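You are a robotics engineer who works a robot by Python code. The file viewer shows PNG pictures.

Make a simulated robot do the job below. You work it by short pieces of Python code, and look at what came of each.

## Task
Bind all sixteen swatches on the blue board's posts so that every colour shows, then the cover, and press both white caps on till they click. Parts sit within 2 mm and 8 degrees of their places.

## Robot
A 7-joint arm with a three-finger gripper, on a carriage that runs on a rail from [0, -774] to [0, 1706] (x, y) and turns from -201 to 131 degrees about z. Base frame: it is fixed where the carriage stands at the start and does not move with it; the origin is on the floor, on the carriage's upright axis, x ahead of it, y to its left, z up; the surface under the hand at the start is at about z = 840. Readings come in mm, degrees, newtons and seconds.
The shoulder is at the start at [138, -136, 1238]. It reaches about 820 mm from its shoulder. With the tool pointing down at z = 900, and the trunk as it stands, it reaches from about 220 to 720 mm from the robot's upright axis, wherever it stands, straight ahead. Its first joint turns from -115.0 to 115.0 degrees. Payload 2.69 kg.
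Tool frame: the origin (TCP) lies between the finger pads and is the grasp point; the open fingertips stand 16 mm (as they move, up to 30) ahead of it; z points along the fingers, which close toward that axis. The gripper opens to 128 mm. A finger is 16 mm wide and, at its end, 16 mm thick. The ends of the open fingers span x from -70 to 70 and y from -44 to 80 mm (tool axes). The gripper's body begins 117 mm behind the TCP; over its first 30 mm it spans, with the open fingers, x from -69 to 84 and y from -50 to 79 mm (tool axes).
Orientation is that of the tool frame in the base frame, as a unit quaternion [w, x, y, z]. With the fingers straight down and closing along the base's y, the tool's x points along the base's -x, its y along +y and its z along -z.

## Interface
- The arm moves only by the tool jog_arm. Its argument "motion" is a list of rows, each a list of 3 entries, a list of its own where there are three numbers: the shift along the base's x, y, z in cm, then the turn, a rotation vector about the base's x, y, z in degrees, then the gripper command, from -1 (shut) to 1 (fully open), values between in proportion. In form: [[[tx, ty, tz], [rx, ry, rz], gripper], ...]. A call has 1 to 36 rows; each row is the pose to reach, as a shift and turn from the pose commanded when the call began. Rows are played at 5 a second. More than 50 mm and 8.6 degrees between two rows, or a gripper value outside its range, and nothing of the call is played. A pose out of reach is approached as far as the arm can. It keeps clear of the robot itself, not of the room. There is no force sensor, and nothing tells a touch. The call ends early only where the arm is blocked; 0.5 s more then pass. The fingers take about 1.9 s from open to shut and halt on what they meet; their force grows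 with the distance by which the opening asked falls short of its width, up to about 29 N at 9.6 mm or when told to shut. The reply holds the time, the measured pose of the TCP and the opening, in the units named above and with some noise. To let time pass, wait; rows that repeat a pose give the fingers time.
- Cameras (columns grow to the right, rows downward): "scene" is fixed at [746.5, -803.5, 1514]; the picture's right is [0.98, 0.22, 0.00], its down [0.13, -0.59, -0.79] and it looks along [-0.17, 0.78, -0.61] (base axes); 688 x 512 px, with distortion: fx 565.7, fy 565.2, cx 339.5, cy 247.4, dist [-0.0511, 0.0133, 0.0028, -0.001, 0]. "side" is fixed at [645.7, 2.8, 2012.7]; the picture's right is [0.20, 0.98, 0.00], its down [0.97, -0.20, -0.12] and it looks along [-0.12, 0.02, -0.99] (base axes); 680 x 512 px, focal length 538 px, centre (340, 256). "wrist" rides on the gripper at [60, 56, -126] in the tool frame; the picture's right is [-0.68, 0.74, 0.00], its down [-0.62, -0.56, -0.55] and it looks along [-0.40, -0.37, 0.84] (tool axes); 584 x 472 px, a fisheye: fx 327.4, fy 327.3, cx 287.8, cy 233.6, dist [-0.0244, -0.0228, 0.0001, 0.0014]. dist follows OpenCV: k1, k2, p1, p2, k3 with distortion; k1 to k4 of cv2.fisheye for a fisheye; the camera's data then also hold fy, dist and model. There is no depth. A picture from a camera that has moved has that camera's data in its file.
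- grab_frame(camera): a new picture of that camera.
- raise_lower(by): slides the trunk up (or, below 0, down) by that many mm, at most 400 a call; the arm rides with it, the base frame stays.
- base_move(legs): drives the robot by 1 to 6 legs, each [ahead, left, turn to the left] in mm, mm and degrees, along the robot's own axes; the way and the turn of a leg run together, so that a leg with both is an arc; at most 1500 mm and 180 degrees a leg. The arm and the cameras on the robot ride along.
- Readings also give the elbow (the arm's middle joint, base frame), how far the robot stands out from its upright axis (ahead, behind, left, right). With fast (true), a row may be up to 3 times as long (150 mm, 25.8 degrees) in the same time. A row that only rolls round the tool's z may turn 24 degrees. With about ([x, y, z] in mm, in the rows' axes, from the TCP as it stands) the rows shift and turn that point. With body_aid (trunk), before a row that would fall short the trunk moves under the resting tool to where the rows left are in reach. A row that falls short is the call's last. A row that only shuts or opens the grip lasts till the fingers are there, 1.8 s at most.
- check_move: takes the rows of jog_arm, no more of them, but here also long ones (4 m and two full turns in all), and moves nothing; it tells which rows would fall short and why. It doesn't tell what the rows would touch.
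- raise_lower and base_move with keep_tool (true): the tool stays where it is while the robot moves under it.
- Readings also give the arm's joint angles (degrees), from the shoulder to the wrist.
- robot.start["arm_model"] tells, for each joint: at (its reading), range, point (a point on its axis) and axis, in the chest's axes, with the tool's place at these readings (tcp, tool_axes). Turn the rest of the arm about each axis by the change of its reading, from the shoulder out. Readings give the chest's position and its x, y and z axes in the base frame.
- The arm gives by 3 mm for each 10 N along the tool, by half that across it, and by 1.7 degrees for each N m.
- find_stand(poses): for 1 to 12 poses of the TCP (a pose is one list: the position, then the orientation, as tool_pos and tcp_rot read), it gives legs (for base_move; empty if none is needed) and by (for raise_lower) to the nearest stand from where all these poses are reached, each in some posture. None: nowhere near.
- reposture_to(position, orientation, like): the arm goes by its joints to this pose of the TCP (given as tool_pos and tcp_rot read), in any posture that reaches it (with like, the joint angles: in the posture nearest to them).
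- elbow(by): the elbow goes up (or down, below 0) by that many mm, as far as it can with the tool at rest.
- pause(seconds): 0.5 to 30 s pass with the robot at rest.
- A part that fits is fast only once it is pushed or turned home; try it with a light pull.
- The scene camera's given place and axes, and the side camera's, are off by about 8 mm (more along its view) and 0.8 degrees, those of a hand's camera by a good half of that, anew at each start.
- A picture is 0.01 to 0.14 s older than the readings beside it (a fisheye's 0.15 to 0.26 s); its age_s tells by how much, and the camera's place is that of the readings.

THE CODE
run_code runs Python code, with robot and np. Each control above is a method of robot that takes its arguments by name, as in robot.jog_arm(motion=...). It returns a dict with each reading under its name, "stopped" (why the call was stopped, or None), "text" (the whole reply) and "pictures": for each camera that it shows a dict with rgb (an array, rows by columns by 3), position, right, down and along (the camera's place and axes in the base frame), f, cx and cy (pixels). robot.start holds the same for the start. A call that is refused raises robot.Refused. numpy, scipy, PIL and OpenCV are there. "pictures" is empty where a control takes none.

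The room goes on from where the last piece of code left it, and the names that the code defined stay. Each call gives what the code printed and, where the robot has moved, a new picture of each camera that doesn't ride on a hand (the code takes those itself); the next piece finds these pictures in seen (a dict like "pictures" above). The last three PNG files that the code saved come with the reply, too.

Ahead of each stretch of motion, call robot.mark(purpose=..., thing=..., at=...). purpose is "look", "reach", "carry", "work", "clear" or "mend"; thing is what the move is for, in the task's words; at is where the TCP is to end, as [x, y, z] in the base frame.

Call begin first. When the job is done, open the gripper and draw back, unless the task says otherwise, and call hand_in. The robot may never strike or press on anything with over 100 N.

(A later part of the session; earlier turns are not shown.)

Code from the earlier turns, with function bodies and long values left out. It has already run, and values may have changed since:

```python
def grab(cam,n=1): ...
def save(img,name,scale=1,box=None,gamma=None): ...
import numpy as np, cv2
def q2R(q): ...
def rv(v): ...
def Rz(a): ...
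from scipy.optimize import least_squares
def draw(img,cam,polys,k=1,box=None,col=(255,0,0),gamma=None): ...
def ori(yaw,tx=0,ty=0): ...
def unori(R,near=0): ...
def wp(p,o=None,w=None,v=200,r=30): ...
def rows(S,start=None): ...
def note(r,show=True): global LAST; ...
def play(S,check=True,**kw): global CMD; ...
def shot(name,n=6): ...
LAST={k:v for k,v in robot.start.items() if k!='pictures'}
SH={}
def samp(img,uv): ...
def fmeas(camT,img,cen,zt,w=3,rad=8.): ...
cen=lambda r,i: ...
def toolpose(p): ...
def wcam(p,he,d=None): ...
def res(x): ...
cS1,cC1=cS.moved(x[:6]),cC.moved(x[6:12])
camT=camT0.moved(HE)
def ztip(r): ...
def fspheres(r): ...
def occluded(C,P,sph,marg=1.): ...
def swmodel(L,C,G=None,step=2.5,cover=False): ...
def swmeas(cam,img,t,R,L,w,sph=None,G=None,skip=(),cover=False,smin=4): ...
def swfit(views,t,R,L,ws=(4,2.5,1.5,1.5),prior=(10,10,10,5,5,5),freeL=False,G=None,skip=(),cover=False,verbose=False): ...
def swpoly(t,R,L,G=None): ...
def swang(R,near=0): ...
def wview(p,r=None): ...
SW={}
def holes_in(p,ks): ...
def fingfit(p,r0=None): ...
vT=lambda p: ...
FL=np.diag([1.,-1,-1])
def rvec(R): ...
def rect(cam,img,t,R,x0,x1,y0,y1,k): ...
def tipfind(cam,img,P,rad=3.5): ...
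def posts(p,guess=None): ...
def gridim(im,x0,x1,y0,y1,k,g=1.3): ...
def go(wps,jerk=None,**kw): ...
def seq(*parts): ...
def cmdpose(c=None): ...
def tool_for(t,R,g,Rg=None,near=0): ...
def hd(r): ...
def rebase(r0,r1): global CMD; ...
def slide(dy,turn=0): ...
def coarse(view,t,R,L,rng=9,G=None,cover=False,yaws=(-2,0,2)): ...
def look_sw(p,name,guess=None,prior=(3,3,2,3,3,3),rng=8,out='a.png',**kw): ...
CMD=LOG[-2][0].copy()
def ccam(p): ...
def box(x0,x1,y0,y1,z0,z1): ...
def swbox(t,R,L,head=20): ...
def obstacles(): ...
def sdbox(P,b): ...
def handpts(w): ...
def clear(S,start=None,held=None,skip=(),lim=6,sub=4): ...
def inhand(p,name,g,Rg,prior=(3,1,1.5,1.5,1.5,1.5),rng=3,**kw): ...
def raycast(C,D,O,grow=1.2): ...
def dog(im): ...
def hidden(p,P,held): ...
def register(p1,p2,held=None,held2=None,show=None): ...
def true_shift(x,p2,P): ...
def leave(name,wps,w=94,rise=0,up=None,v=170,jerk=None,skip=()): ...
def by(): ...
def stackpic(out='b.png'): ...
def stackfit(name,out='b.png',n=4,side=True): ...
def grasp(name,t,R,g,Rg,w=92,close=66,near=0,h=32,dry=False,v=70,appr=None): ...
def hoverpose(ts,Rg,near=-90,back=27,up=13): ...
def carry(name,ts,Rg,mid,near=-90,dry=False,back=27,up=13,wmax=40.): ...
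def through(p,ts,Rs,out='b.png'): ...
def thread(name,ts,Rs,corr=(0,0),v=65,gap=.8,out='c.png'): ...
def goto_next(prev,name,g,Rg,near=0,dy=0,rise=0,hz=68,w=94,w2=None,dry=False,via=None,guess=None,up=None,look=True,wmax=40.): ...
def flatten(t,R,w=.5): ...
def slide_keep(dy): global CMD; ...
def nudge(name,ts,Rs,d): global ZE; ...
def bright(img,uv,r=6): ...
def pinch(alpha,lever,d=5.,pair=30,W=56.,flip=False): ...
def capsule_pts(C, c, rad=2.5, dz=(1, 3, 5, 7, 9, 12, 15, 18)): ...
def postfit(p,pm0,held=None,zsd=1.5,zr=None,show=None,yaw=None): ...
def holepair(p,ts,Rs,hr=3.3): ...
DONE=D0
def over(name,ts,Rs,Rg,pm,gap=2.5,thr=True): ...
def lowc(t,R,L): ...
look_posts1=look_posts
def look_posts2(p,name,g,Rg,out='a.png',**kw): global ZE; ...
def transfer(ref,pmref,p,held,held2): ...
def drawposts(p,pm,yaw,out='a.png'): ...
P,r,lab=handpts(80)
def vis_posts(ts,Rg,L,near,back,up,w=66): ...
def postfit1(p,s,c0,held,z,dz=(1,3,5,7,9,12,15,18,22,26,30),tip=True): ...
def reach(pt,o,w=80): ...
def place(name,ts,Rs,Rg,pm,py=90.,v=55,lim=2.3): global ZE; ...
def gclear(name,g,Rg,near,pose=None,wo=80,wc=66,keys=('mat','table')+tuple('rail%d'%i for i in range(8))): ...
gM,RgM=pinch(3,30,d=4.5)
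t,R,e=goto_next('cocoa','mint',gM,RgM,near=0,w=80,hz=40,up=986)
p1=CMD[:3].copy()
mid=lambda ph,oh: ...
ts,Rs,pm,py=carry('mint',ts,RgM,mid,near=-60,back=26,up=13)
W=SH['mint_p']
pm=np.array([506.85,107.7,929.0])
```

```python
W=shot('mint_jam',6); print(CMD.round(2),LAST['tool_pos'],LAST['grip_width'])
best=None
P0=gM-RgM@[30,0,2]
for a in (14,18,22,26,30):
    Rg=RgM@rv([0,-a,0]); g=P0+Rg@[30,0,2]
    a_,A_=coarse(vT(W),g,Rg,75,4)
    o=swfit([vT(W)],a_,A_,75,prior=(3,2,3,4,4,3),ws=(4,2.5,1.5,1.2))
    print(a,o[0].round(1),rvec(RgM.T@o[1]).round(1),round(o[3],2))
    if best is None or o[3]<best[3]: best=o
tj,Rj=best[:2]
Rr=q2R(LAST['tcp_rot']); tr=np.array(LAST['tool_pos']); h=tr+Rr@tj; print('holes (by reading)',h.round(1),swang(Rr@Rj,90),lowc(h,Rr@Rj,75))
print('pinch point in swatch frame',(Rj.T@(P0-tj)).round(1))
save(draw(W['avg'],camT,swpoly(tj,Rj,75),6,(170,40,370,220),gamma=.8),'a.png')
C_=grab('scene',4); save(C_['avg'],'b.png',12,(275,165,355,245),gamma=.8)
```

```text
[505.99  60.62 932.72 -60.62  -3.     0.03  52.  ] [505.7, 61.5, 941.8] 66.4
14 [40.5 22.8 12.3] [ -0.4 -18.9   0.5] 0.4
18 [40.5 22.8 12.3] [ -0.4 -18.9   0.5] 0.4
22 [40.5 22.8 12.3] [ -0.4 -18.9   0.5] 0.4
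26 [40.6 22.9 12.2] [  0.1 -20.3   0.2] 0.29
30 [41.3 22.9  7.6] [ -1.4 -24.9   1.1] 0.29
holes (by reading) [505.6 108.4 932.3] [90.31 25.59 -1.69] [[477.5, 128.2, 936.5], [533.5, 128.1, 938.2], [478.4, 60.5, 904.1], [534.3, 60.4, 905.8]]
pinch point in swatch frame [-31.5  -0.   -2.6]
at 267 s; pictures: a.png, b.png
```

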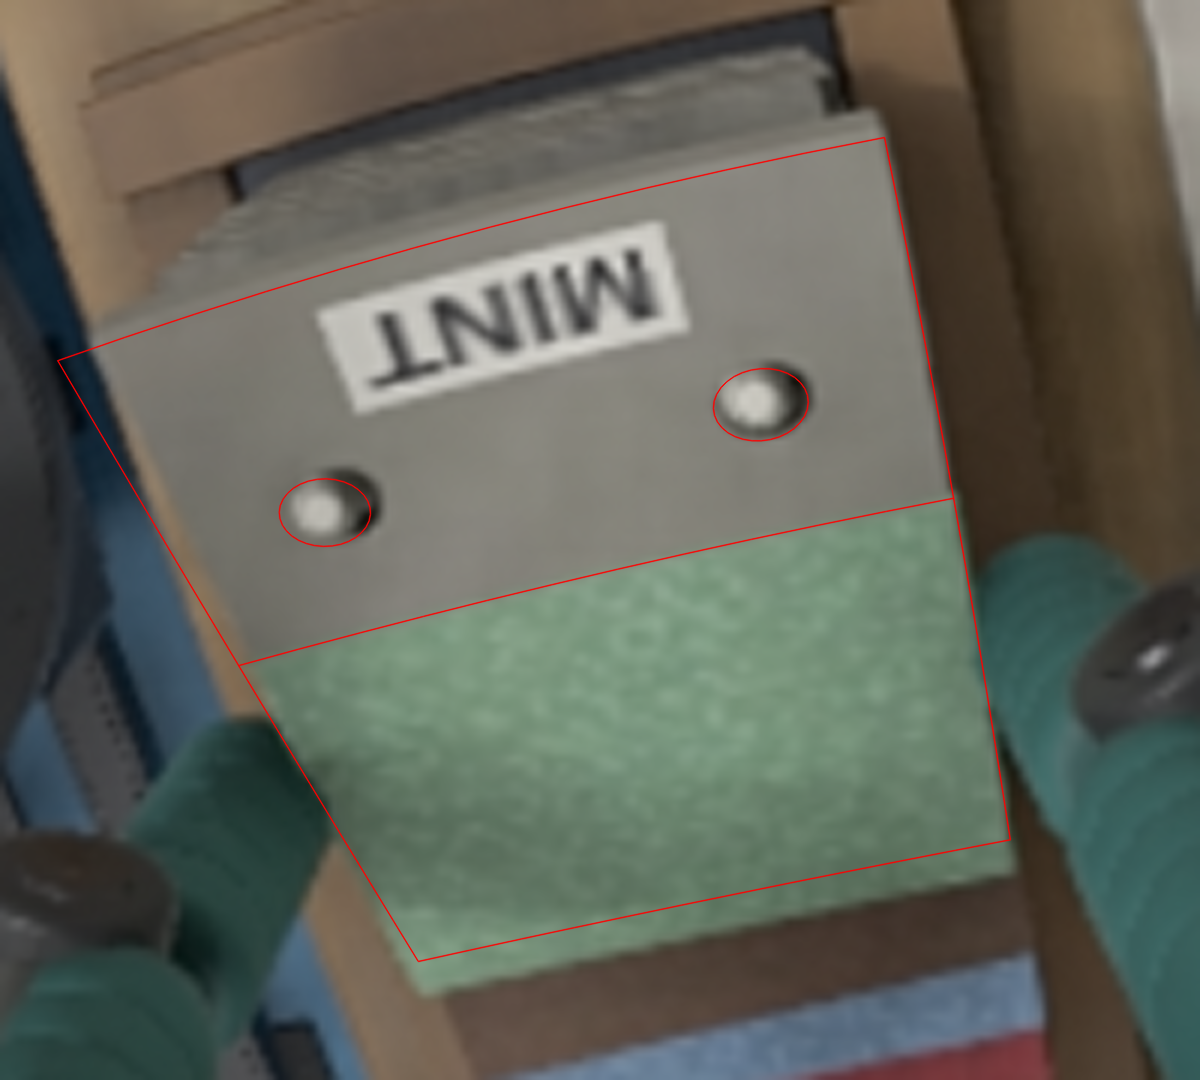

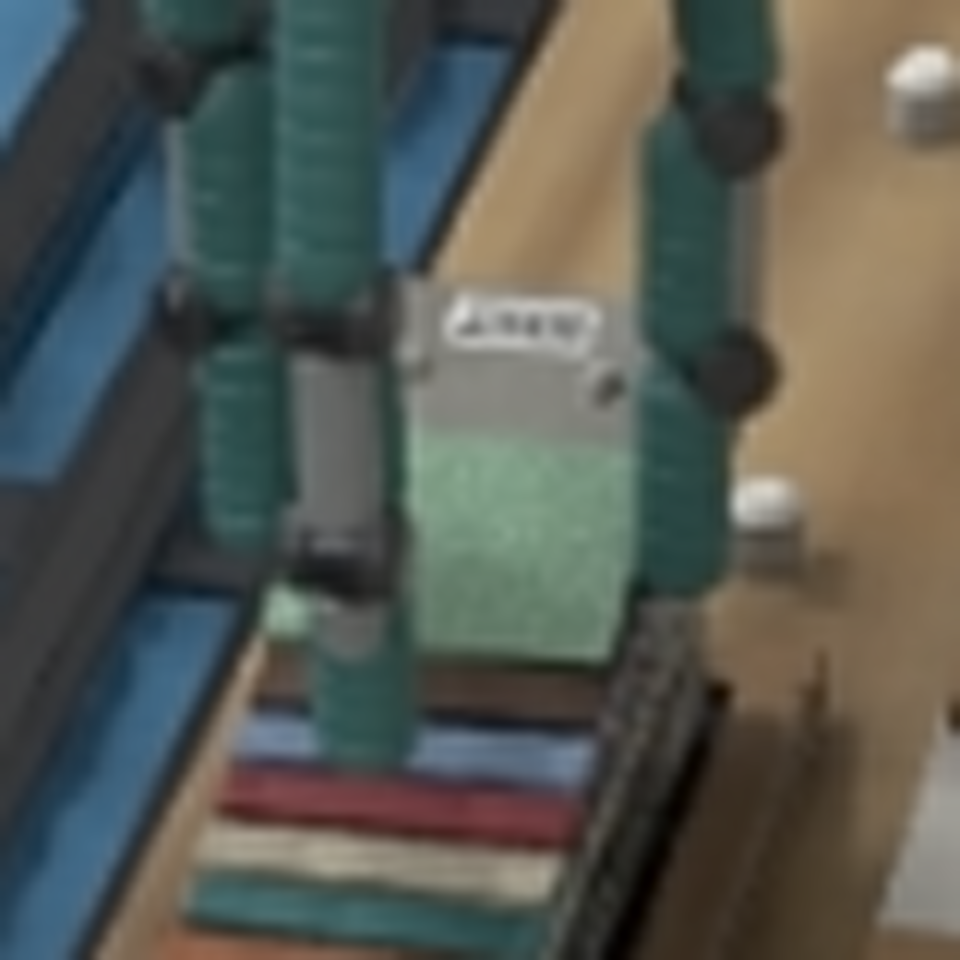

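```python
W=shot('mint_jam',6)
def pnp(cam,P,uv,t0,R0):
    f=lambda x:(cam.proj(t0+x[:3]+P@(rv(x[3:])@R0).T)-uv).ravel()
    o=least_squares(f,np.zeros(6)); return t0+o.x[:3],rv(o.x[3:])@R0,np.abs(o.fun).max()
uv=np.array([[88,350],[885,138],[425,995],[1015,872],[332,506],[765,400.]])/6+[170,40]-.5+.5/6
sgn=np.sign((camT.proj(tj+Rj@[0,16,0])-camT.proj(tj))[0])
P=np.array([[20,-28,0],[20,28,0],[-55,-28,0],[-55,28,0],[0,-16,0],[0,16,0.]])*[1,sgn,1]
a_,A_,er=pnp(camT,P,uv,tj,Rj); print(a_.round(1),rvec(RgM.T@A_).round(1),er)
o=swfit([vT(W)],a_,A_,75,prior=(2,2,2,3,3,3),ws=(1.5,1.2,1.2),skip=('head',)); tj,Rj=o[:2]; print(tj.round(2),rvec(RgM.T@Rj).round(1),o[3])
h=tr+Rr@tj; print('holes (by reading)',h.round(1),swang(Rr@Rj,90),lowc(h,Rr@Rj,75)); print('pinch point in swatch frame',(Rj.T@(P0-tj)).round(1))
save(draw(W['avg'],camT,swpoly(tj,Rj,75),6,(170,40,370,220),gamma=.8),'a.png')
r=robot.grab_frame(camera='scene'); print(r['time_s'],r['tool_pos'],r['grip_width'],unori(q2R(r['tcp_rot']),-60))
```

```text
[40.4 22.7 11.4] [ -0.9 -19.7   0.8] 1.2382217787378522
[41.09 23.01 11.47] [ -0.7 -17.    1. ] 0.34114560077427486
holes (by reading) [505.8 108.1 928.4] [90.17 17.66 -0.89] [[477.7, 128.3, 930.2], [533.7, 128.4, 931.1], [478.1, 56.9, 907.5], [534.1, 56.9, 908.4]]
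pinch point in swatch frame [-29.4  -0.1  -3.3]
Traceback (most recent call last):
  File "code112", line 12, in <module>
    r=robot.grab_frame(camera='scene'); print(r['time_s'],r['tool_pos'],r['grip_width'],unori(q2R(r['tcp_rot']),-60))
                                              ~^^^^^^^^^^
KeyError: 'time_s'
at 272 s; pictures: a.png
```

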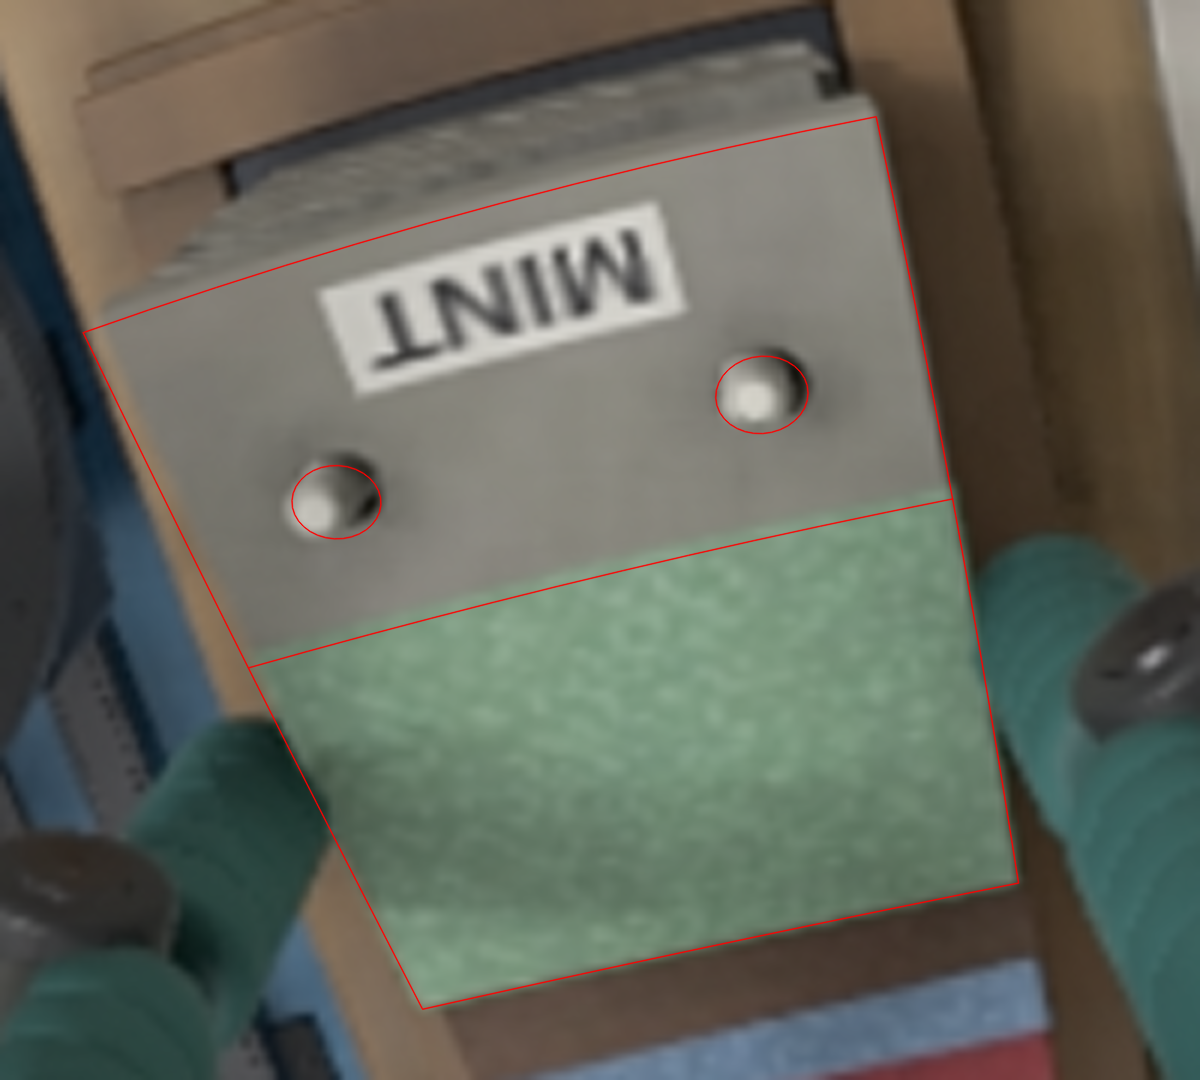

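```python
r=robot.pause(seconds=.5); note(r)
W=shot('mint_jam2',2)
best=None
for a in (2,6,10,14,17):
    Rg=RgM@rv([0,-a,0]); g=P0+Rg@[29.5,0,3]
    o=swfit([vT(W)],*coarse(vT(W),g,Rg,75,2),75,prior=(2,2,2,3,3,3),ws=(3,2,1.2,1.2),skip=('h0','h1'))
    print(a,o[0].round(1),rvec(RgM.T@o[1]).round(1),round(o[3],2))
    if best is None or o[3]<best[3]: best=o
tj,Rj=best[:2]; Rr=q2R(LAST['tcp_rot']); tr=np.array(LAST['tool_pos']); h=tr+Rr@tj; print('holes (by reading)',h.round(1),swang(Rr@Rj,90),lowc(h,Rr@Rj,75))
save(draw(W['avg'],camT,swpoly(tj,Rj,75),6,(170,40,370,220),gamma=.8),'a.png')
```

```text
t 276.5 pos [506.5, 58.5, 935.5] d [ 0.5 -2.1  2.8] do [-0.21  0.01 -0.14] w 66.4 q [89.9, -113.4, 68.5, 59.3, -20.4, 62.3, 69.0] base [-2.0, 42.3, -0.8] chz 1259.3  
2 [40.  23.5 25.9] [ 0.7 -3.1  0.4] 0.23
6 [41.9 23.6 15.3] [ -0.3 -11.7   0.8] 0.37
10 [41.9 23.6 15.3] [ -0.3 -11.7   0.8] 0.37
14 [41.9 23.6 15.3] [ -0.3 -11.7   0.8] 0.37
17 [41.9 23.6 15.3] [ -0.3 -11.7   0.8] 0.37
holes (by reading) [507.6 103.5 907.2] [89.56  3.15  0.47] [[479.7, 123.9, 904.5], [535.7, 123.5, 904.0], [479.1, 49.0, 900.4], [535.1, 48.6, 899.9]]
at 277 s; pictures: scene, side, a.png
```

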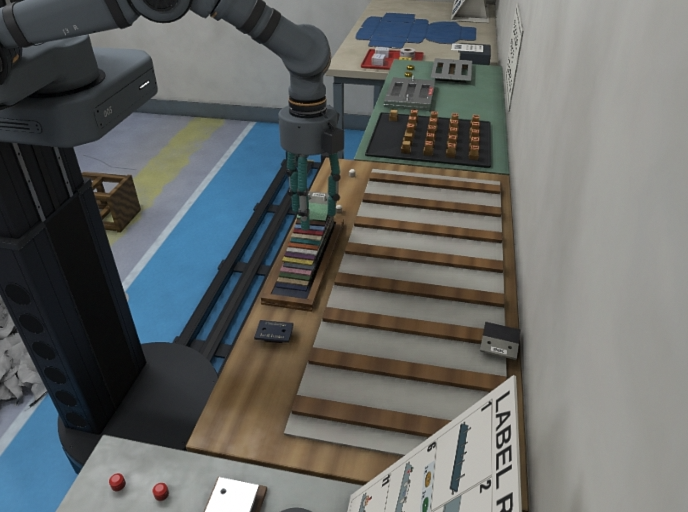

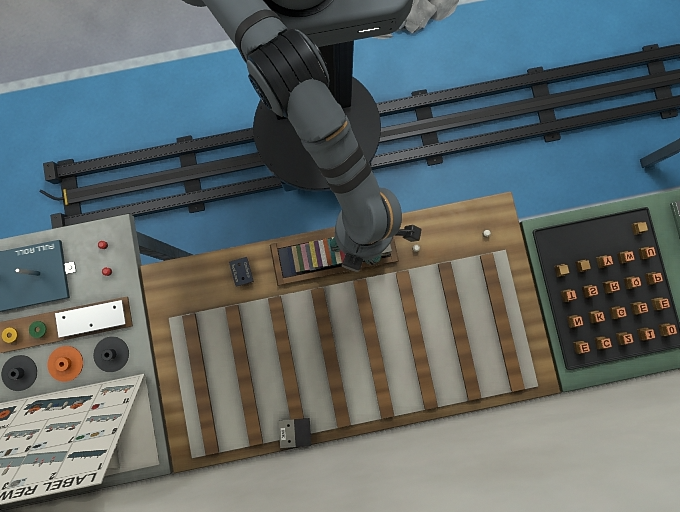

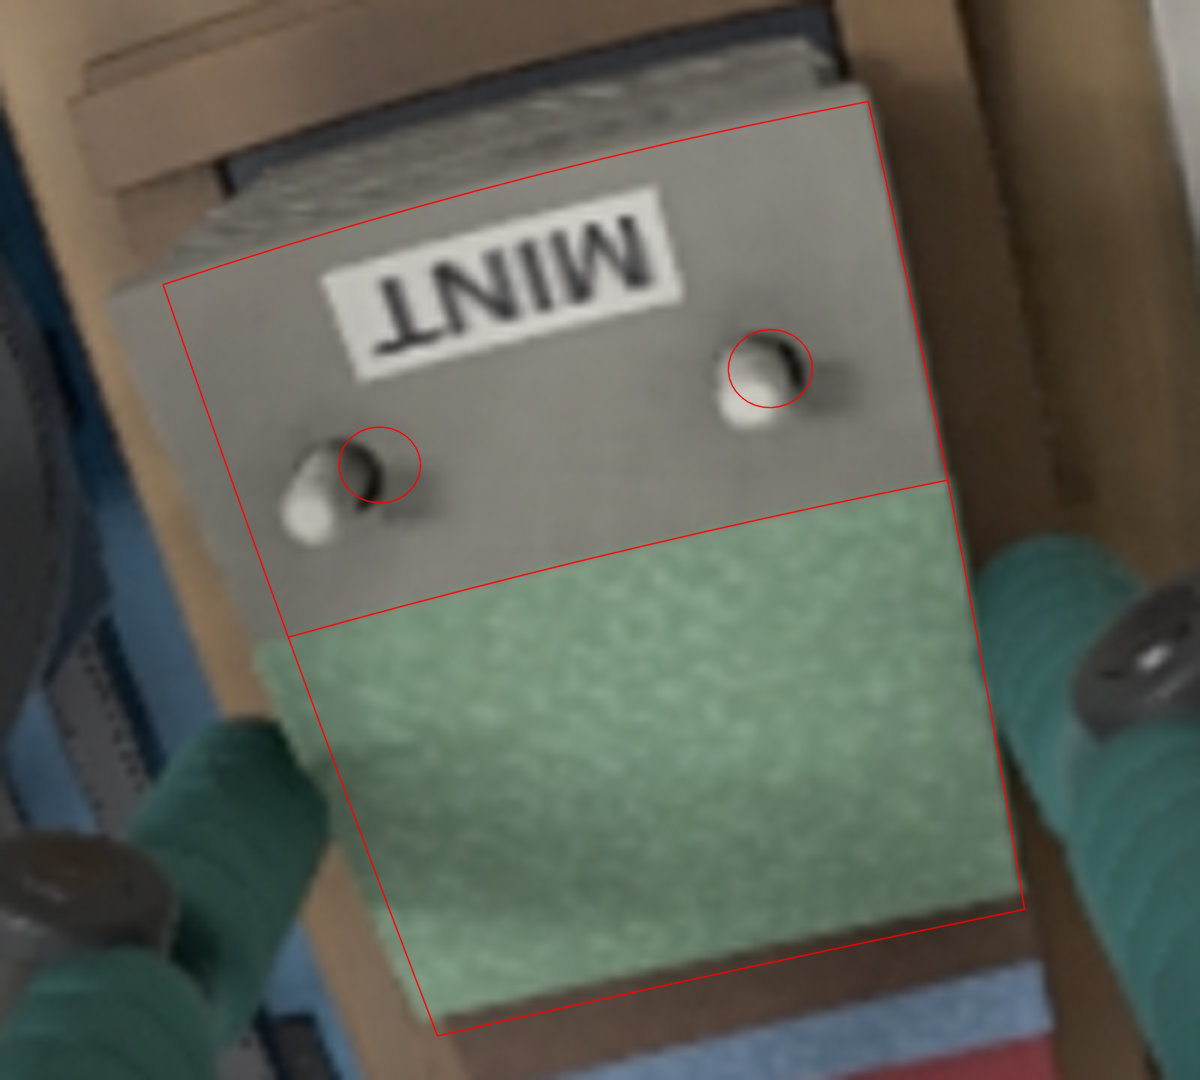

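```python
def dragpose(c,al,phi,w,near=0):
    r=w/2+8; Rg=Rz(30)@rv([0,al,0])@FL; R=Rz(phi)@Rg.T; cm=Rz(30)@[r/2+5.5,0,ztip(r)-2.5]+2.5*R.T@[0,0,-1]
    return np.array(c,float)-R@cm,unori(R,near)
S_=grab('side',4); C_=grab('scene',4)
o=swfit([(cS1,S_['avg'],None),(cC1,C_['avg'],None)],*SW['ink'],65,ws=(3,2,1.5,1.2),prior=(4,4,1,1,1,3)); print(o[0].round(1),swang(o[1],-97),o[3],lowc(o[0],o[1],65))
save(draw(C_['avg'],cC1,swpoly(o[0],o[1],65),12,(465,305,540,375)),'b.png')
wD=16.; c0=np.array([856,-137,855.2]); c1=np.array([712,-131,855.2])
path=[dragpose(c0+(c1-c0)*s,36-12*s,168-76*s,wD) for s in np.linspace(0,1,9)]
for p,o_ in path[::4]: print(p.round(1),o_.round(1))
a=-ori(*path[0][1])[:,2]; phv=path[0][0]+a*40
S=np.array([np.r_[CMD[:2],986,CMD[3:6],80],np.r_[phv,path[0][1],wD]]+[np.r_[p,o_,wD] for p,o_ in path])
print(robot.check_move(motion=rows(S))['text']); clear(S[2:],S[1],skip=('ink',),lim=14)
```

```text
[ 862.2 -157.6  856.8] [-97.36   0.41  -0.31] 0.2072435557398729 [[887.4, -181.0, 852.8], [831.9, -173.8, 852.5], [895.8, -116.5, 853.3], [840.2, -109.4, 853.0]]
[ 851.7 -136.1  886.7] [ 18.   -7.5 -35.2]
[ 783.1 -133.   887. ] [-20.  -23.  -19.3]
[ 712.1 -132.7  887. ] [-58.  -24.   -0.8]
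every row is in reach
clearance: {'rail2': (1.7, 'f1', 0), 'mat': (11.5, 'f1', 0), 'wall': (12.5, 'f3', 0)}
at 282 s; pictures: scene, side, b.png
```

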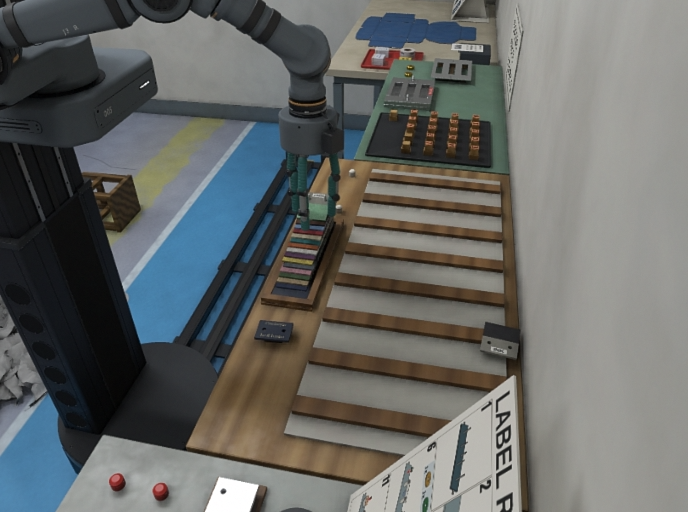

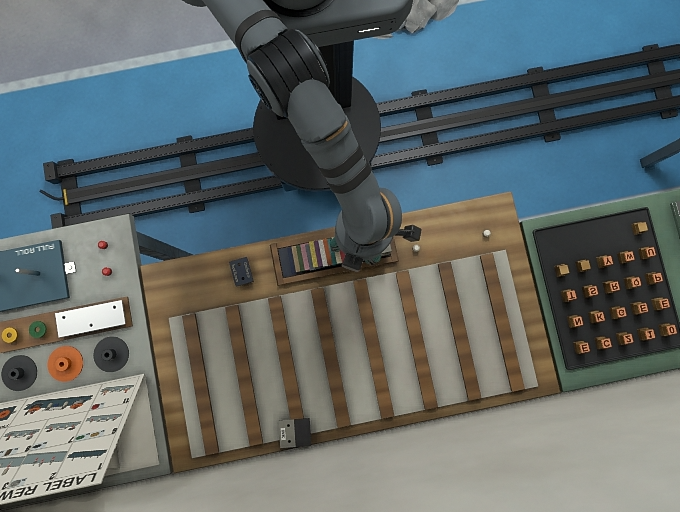

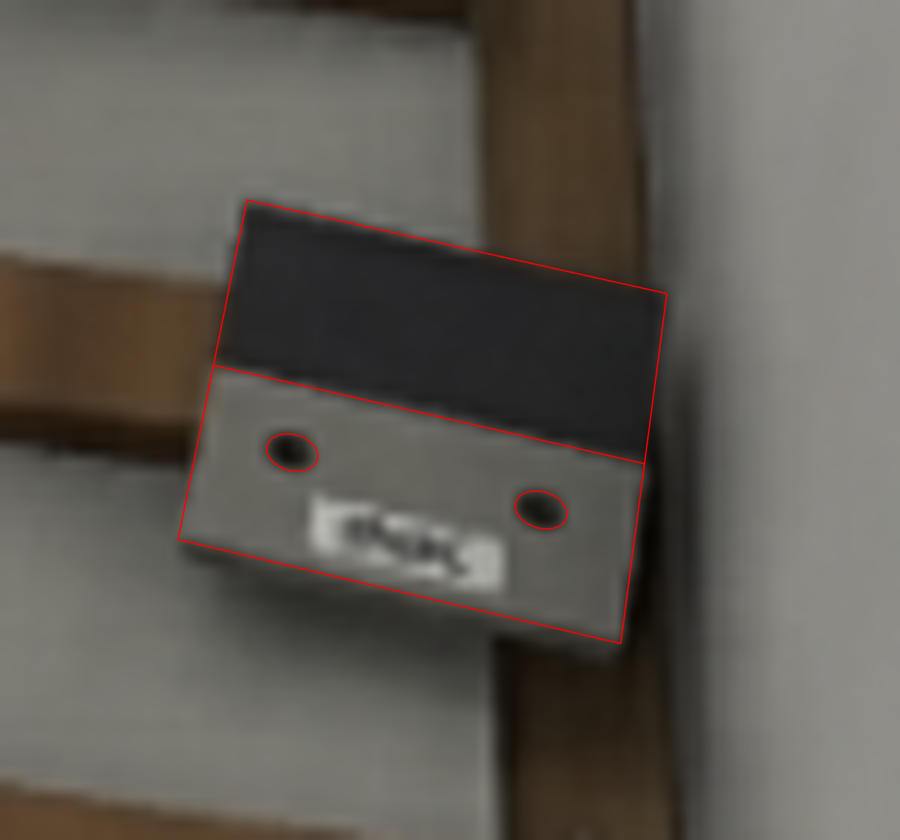

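```python
robot.mark(purpose='clear',thing='mint swatch',at=[float(CMD[0]),float(CMD[1]),float(CMD[2]+4)])
s=CMD.copy(); s[2]+=4; s[6]=80; play([s],check=False)
W=shot('mint_rel',3); tc,Rc=cmdpose()
t,R,e=look_sw(W,'mint',guess=(np.array([506,107,908.2]),Rz(90)),rng=3,skip=('h0','h1'))
C_=grab('scene',4); save(C_['avg'],'b.png',12,(275,165,355,245),gamma=.8)
```

```text
t 283.2 pos [506.0, 61.1, 936.2] d [ 0.   0.5 -0.5] do [-0.31 -0.1  -0.33] w 80.1 q [90.2, -114.0, 68.3, 59.6, -20.4, 62.2, 69.4] base [-2.0, 42.4, -0.8] chz 1257.5  
mint seen [506.81 105.41 907.97] [90.73 -0.81  0.46] moved [ 0.8 -1.6 -0.2] e 0.38
at 283 s; pictures: scene, side, a.png, b.png
```

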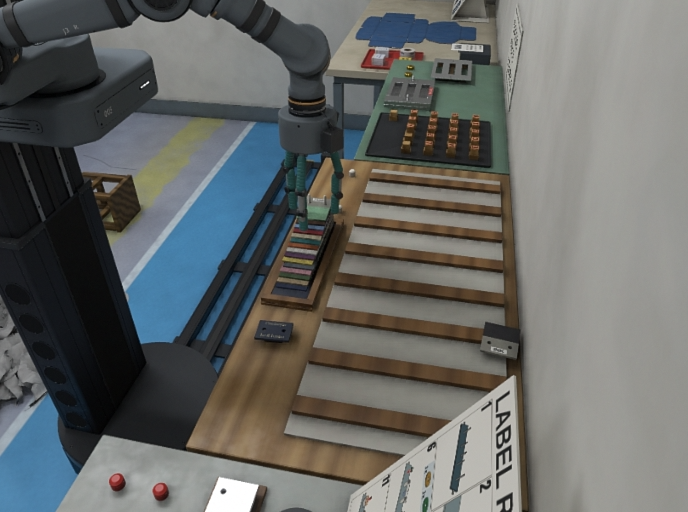

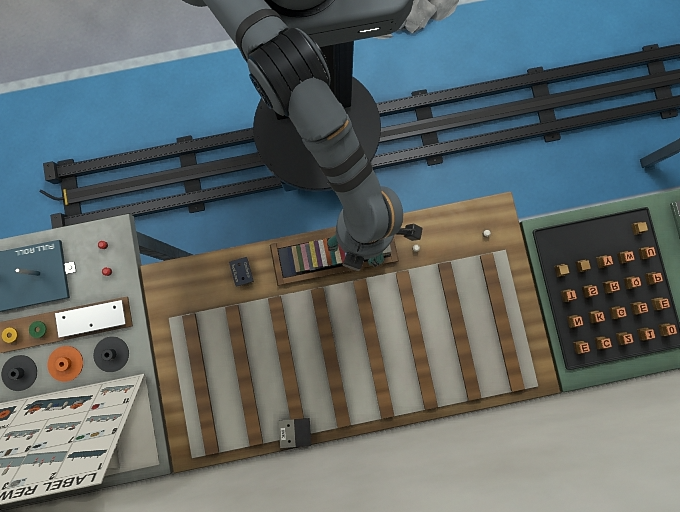

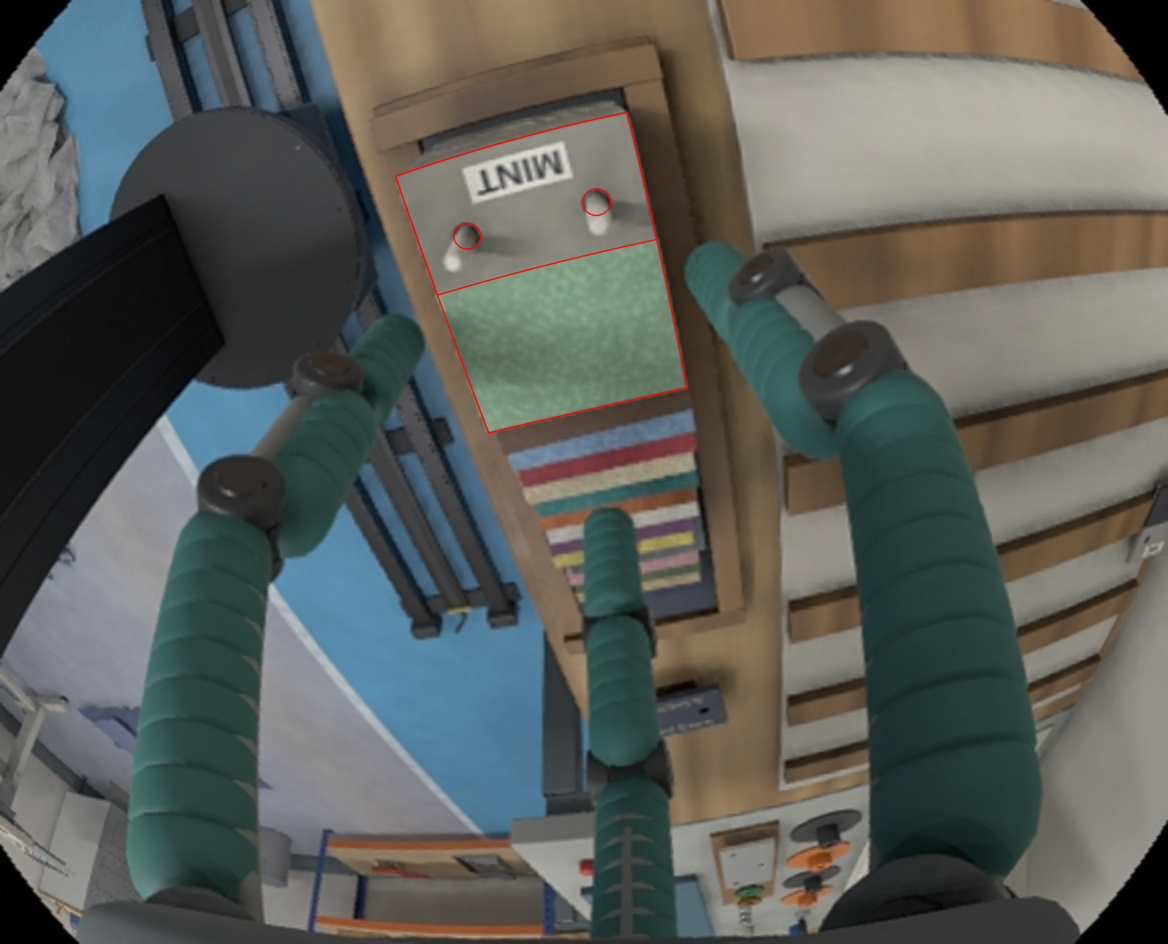

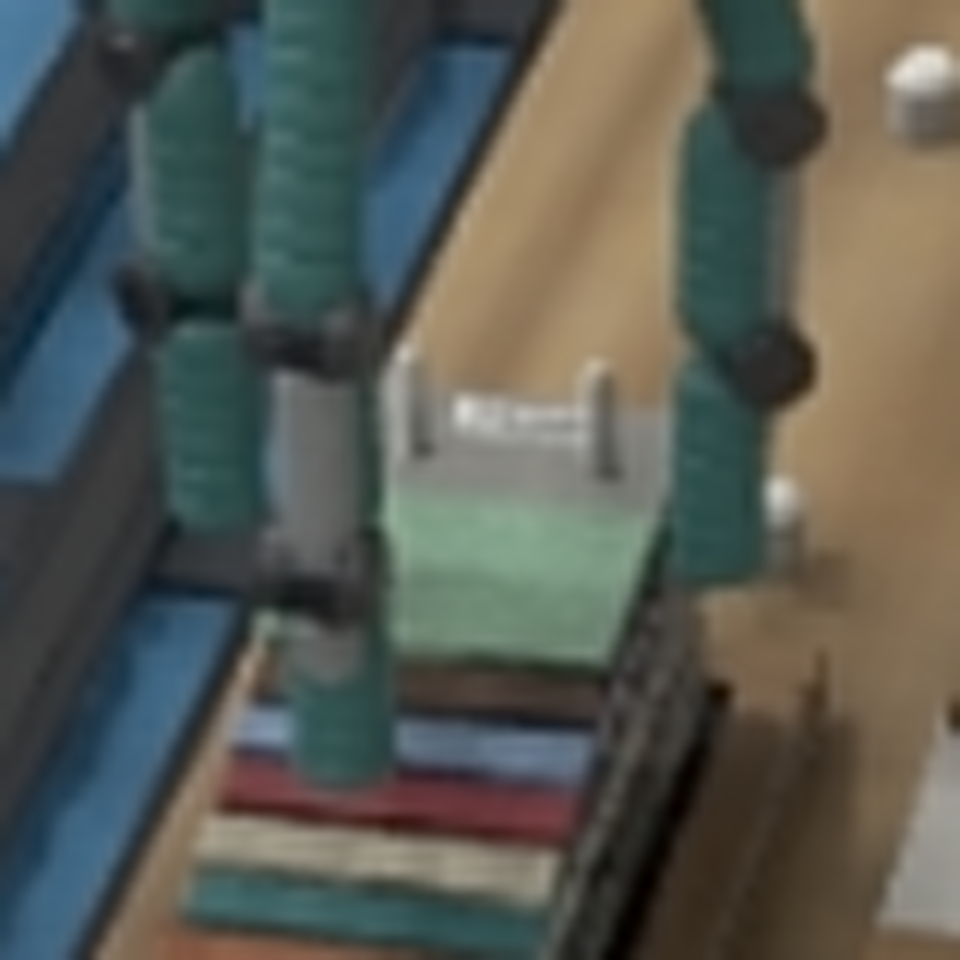

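```python
DONE.append('mint'); SW.pop('mint',None); print(len(DONE),DONE)
p0=CMD[:3].copy()
S=seq(([wp([p0[0],p0[1]-3,975],v=150,r=22),wp(phv,path[0][1],wD,v=220)],dict(jerk=700)))
c=clear(S,lim=10); print(len(S),robot.check_move(motion=rows(S))['text'])
if all(v[0]>2 for k,v in c.items() if k!='stack'):
    robot.mark(purpose='reach',thing='ink swatch',at=[float(a) for a in path[0][0]]); play(S)
    W=shot('ink_h',4); t,R,e=look_sw(W,'ink',prior=(3,3,1.5,1,1,2))
    o=stackfit('mint',side=False)
```

```text
15 ['navy', 'sand', 'moss', 'rose', 'slate', 'lemon', 'plum', 'chalk', 'rust', 'lagoon', 'ivory', 'cherry', 'sky', 'cocoa', 'mint']
clearance: {'stack': (5.1, 'f3', 0)}
16 every row is in reach
t 287.1 pos [830.0, -130.3, 919.8] d [1.3 0.9 0.7] do [-0.46  0.09 -0.1 ] w 16.2 q [48.8, -47.2, 88.1, 32.4, -20.7, 28.2, -16.5] base [-2.0, 42.3, -0.8] chz 1259.0  
ink seen [ 859.6  -157.43  857.81] [-97.24   1.41   0.89] moved [-1.7 -0.2  0.5] e 0.29
mint on stack [507.3 106.5 908.3] [91.26 -3.36 -0.06] expected z 908.2 e 0.36
at 287 s; pictures: scene, side, a.png, b.png
```

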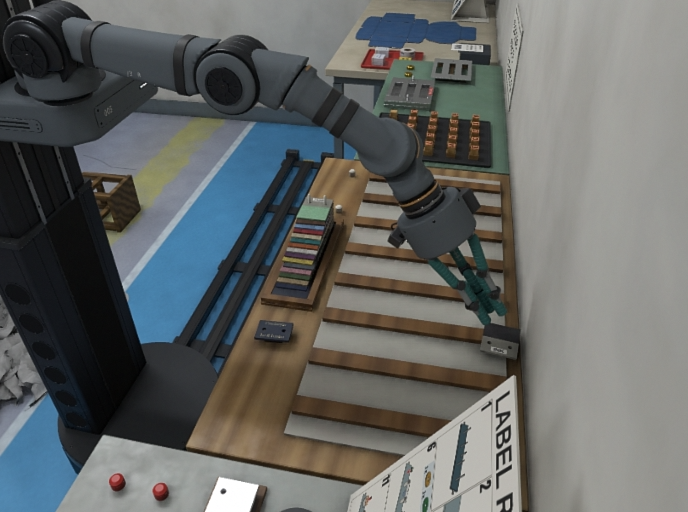

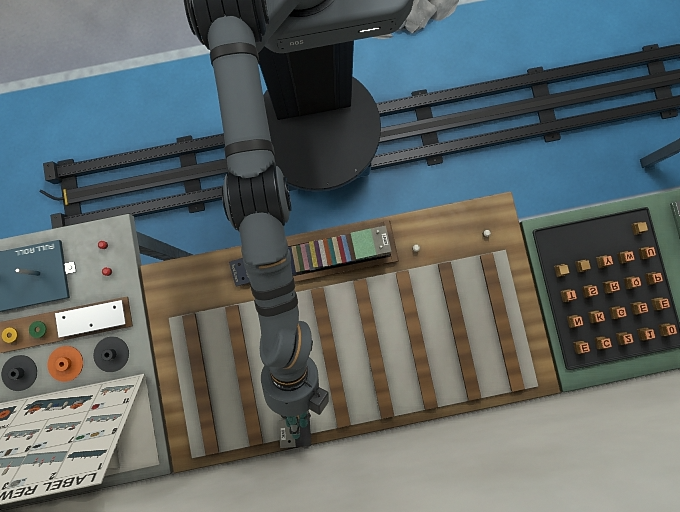

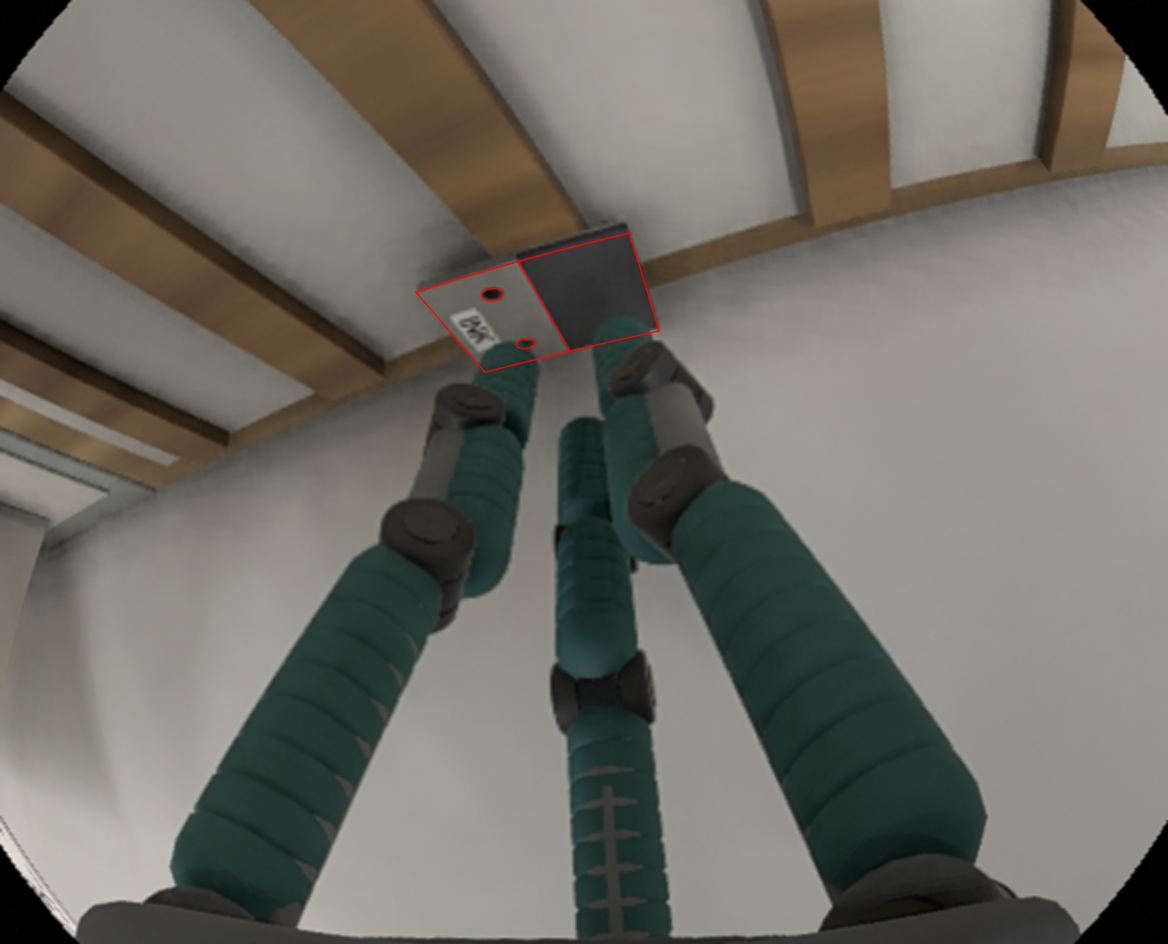

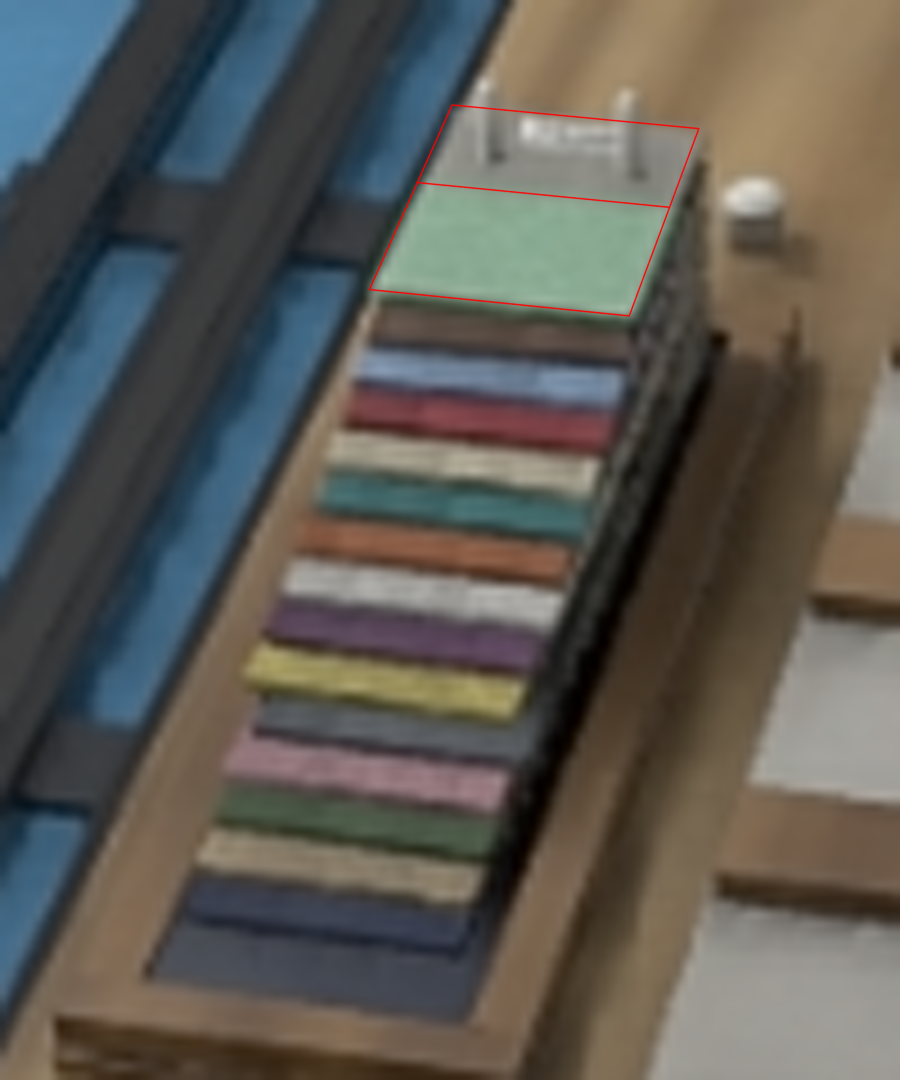

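```python
SW['ink']=(t,Rz(-97.2))
c0=np.array([854.5,-137.5,855.3]); c1=np.array([712,-131,855.2])
pz,oz=dragpose(c0,36,168,wD)
robot.mark(purpose='reach',thing='ink swatch',at=[float(a) for a in pz])
go([wp(pz+[-3,.7,11],oz,v=80,r=6),wp(pz,v=20)],jerk=300)
W=shot('ink_press',3); t,R,e=look_sw(W,'ink',prior=(3,3,1.5,2,2,2),rng=4)
```

```text
t 288.6 pos [849.7, -135.9, 889.0] d [-0.5  0.7  2.2] do [-0.44  0.01 -0.37] w 15.3 q [34.6, -29.1, 94.6, 25.6, -15.3, 27.7, -24.2] base [-2.0, 42.4, -0.8] chz 1260.3  
ink seen [ 862.37 -157.93  854.48] [-97.31   1.79   1.19] moved [ 2.8 -0.5 -3.3] e 0.25
at 289 s; pictures: scene, side, a.png
```

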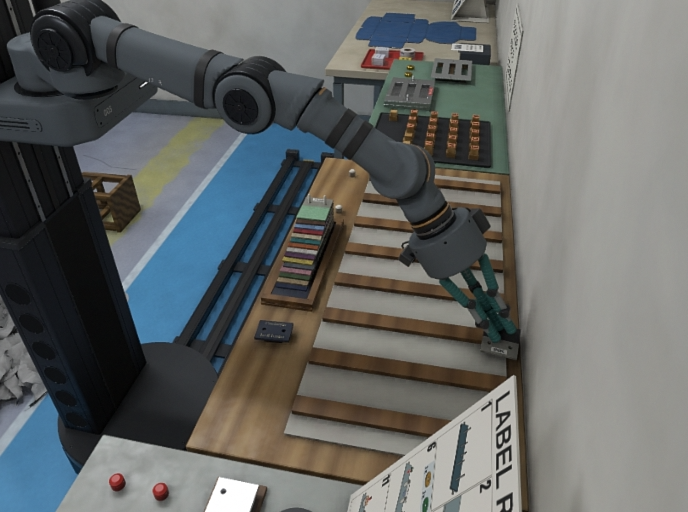

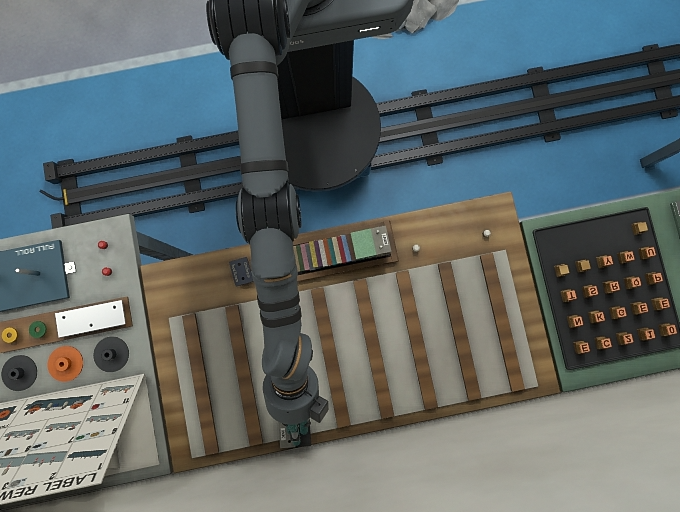

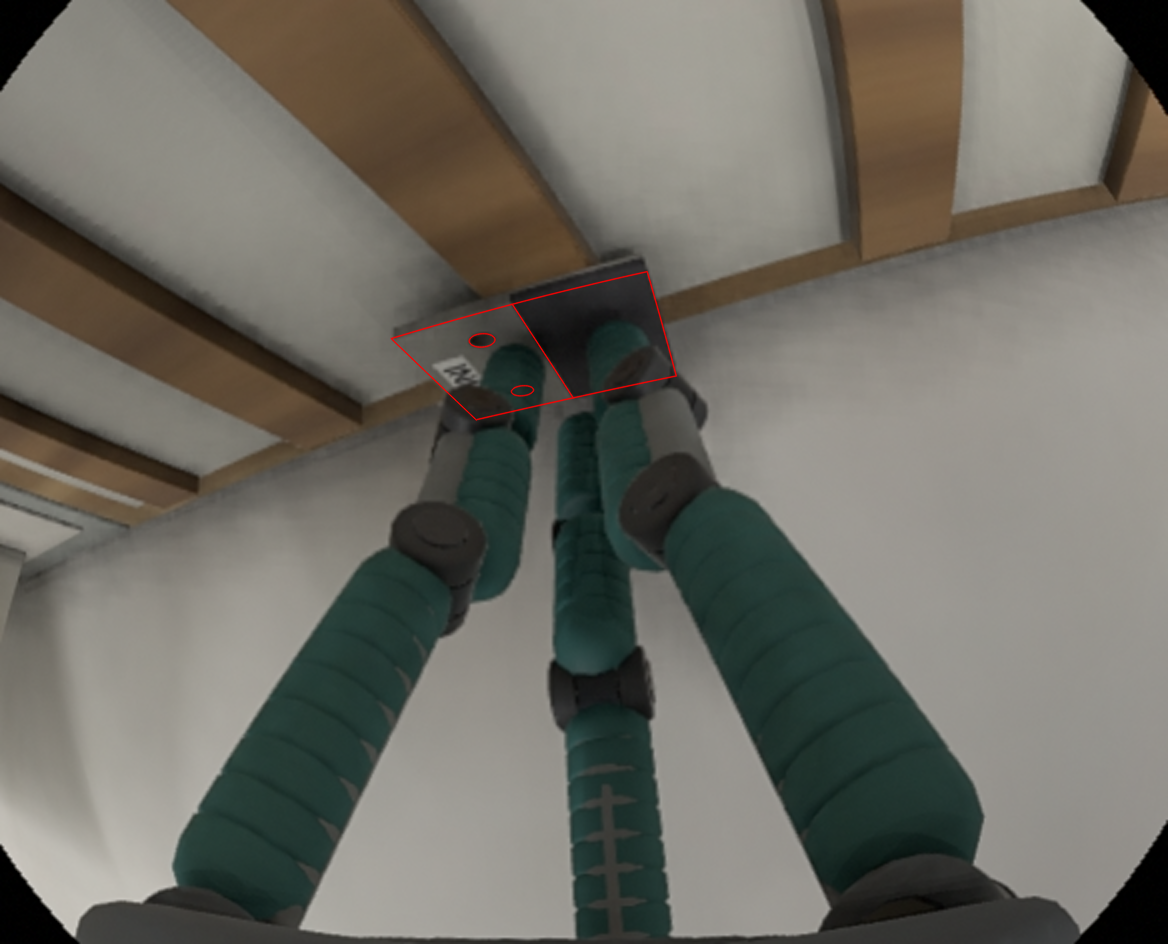

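```python
c1=np.array([712,-129.5,855.0]); N=17
v=np.minimum(np.minimum(np.arange(N)+.6,N-np.arange(N)-.4),3.); ss=np.cumsum(v)/v.sum()
S=np.array([np.r_[np.concatenate(dragpose(c0+(c1-c0)*[s,min(1,1.4*s),s],36-12*s,168-76*s*(.6+.4*s),wD)),wD] for s in ss])
print(np.abs(np.diff(S,axis=0)).max(0).round(1))
robot.mark(purpose='work',thing='ink swatch',at=[float(a) for a in S[-1,:3]]); play(S)
W=shot('ink_drag',3); tg=c1+Rz(-76)@(t-c0); tg[2]=855
t,R,e=look_sw(W,'ink',guess=(tg,Rz(-173)),prior=(3,3,1.5,2,2,5),rng=8)
```

```text
[10.   0.9  0.   6.9  1.9  3.2  0. ]
t 292.6 pos [710.9, -130.7, 887.8] d [-1.2  0.5  1. ] do [-0.37 -0.04 -0.28] w 16.0 q [29.3, -32.2, 93.2, 22.2, -48.6, 79.0, 49.1] base [-2.0, 42.4, -0.8] chz 1262.4  
ink seen [ 689.49 -136.17  847.6 ] [-175.12   34.3     0.46] moved [-4.6  5.9 -7.4] e 0.45
at 293 s; pictures: scene, side, a.png
```

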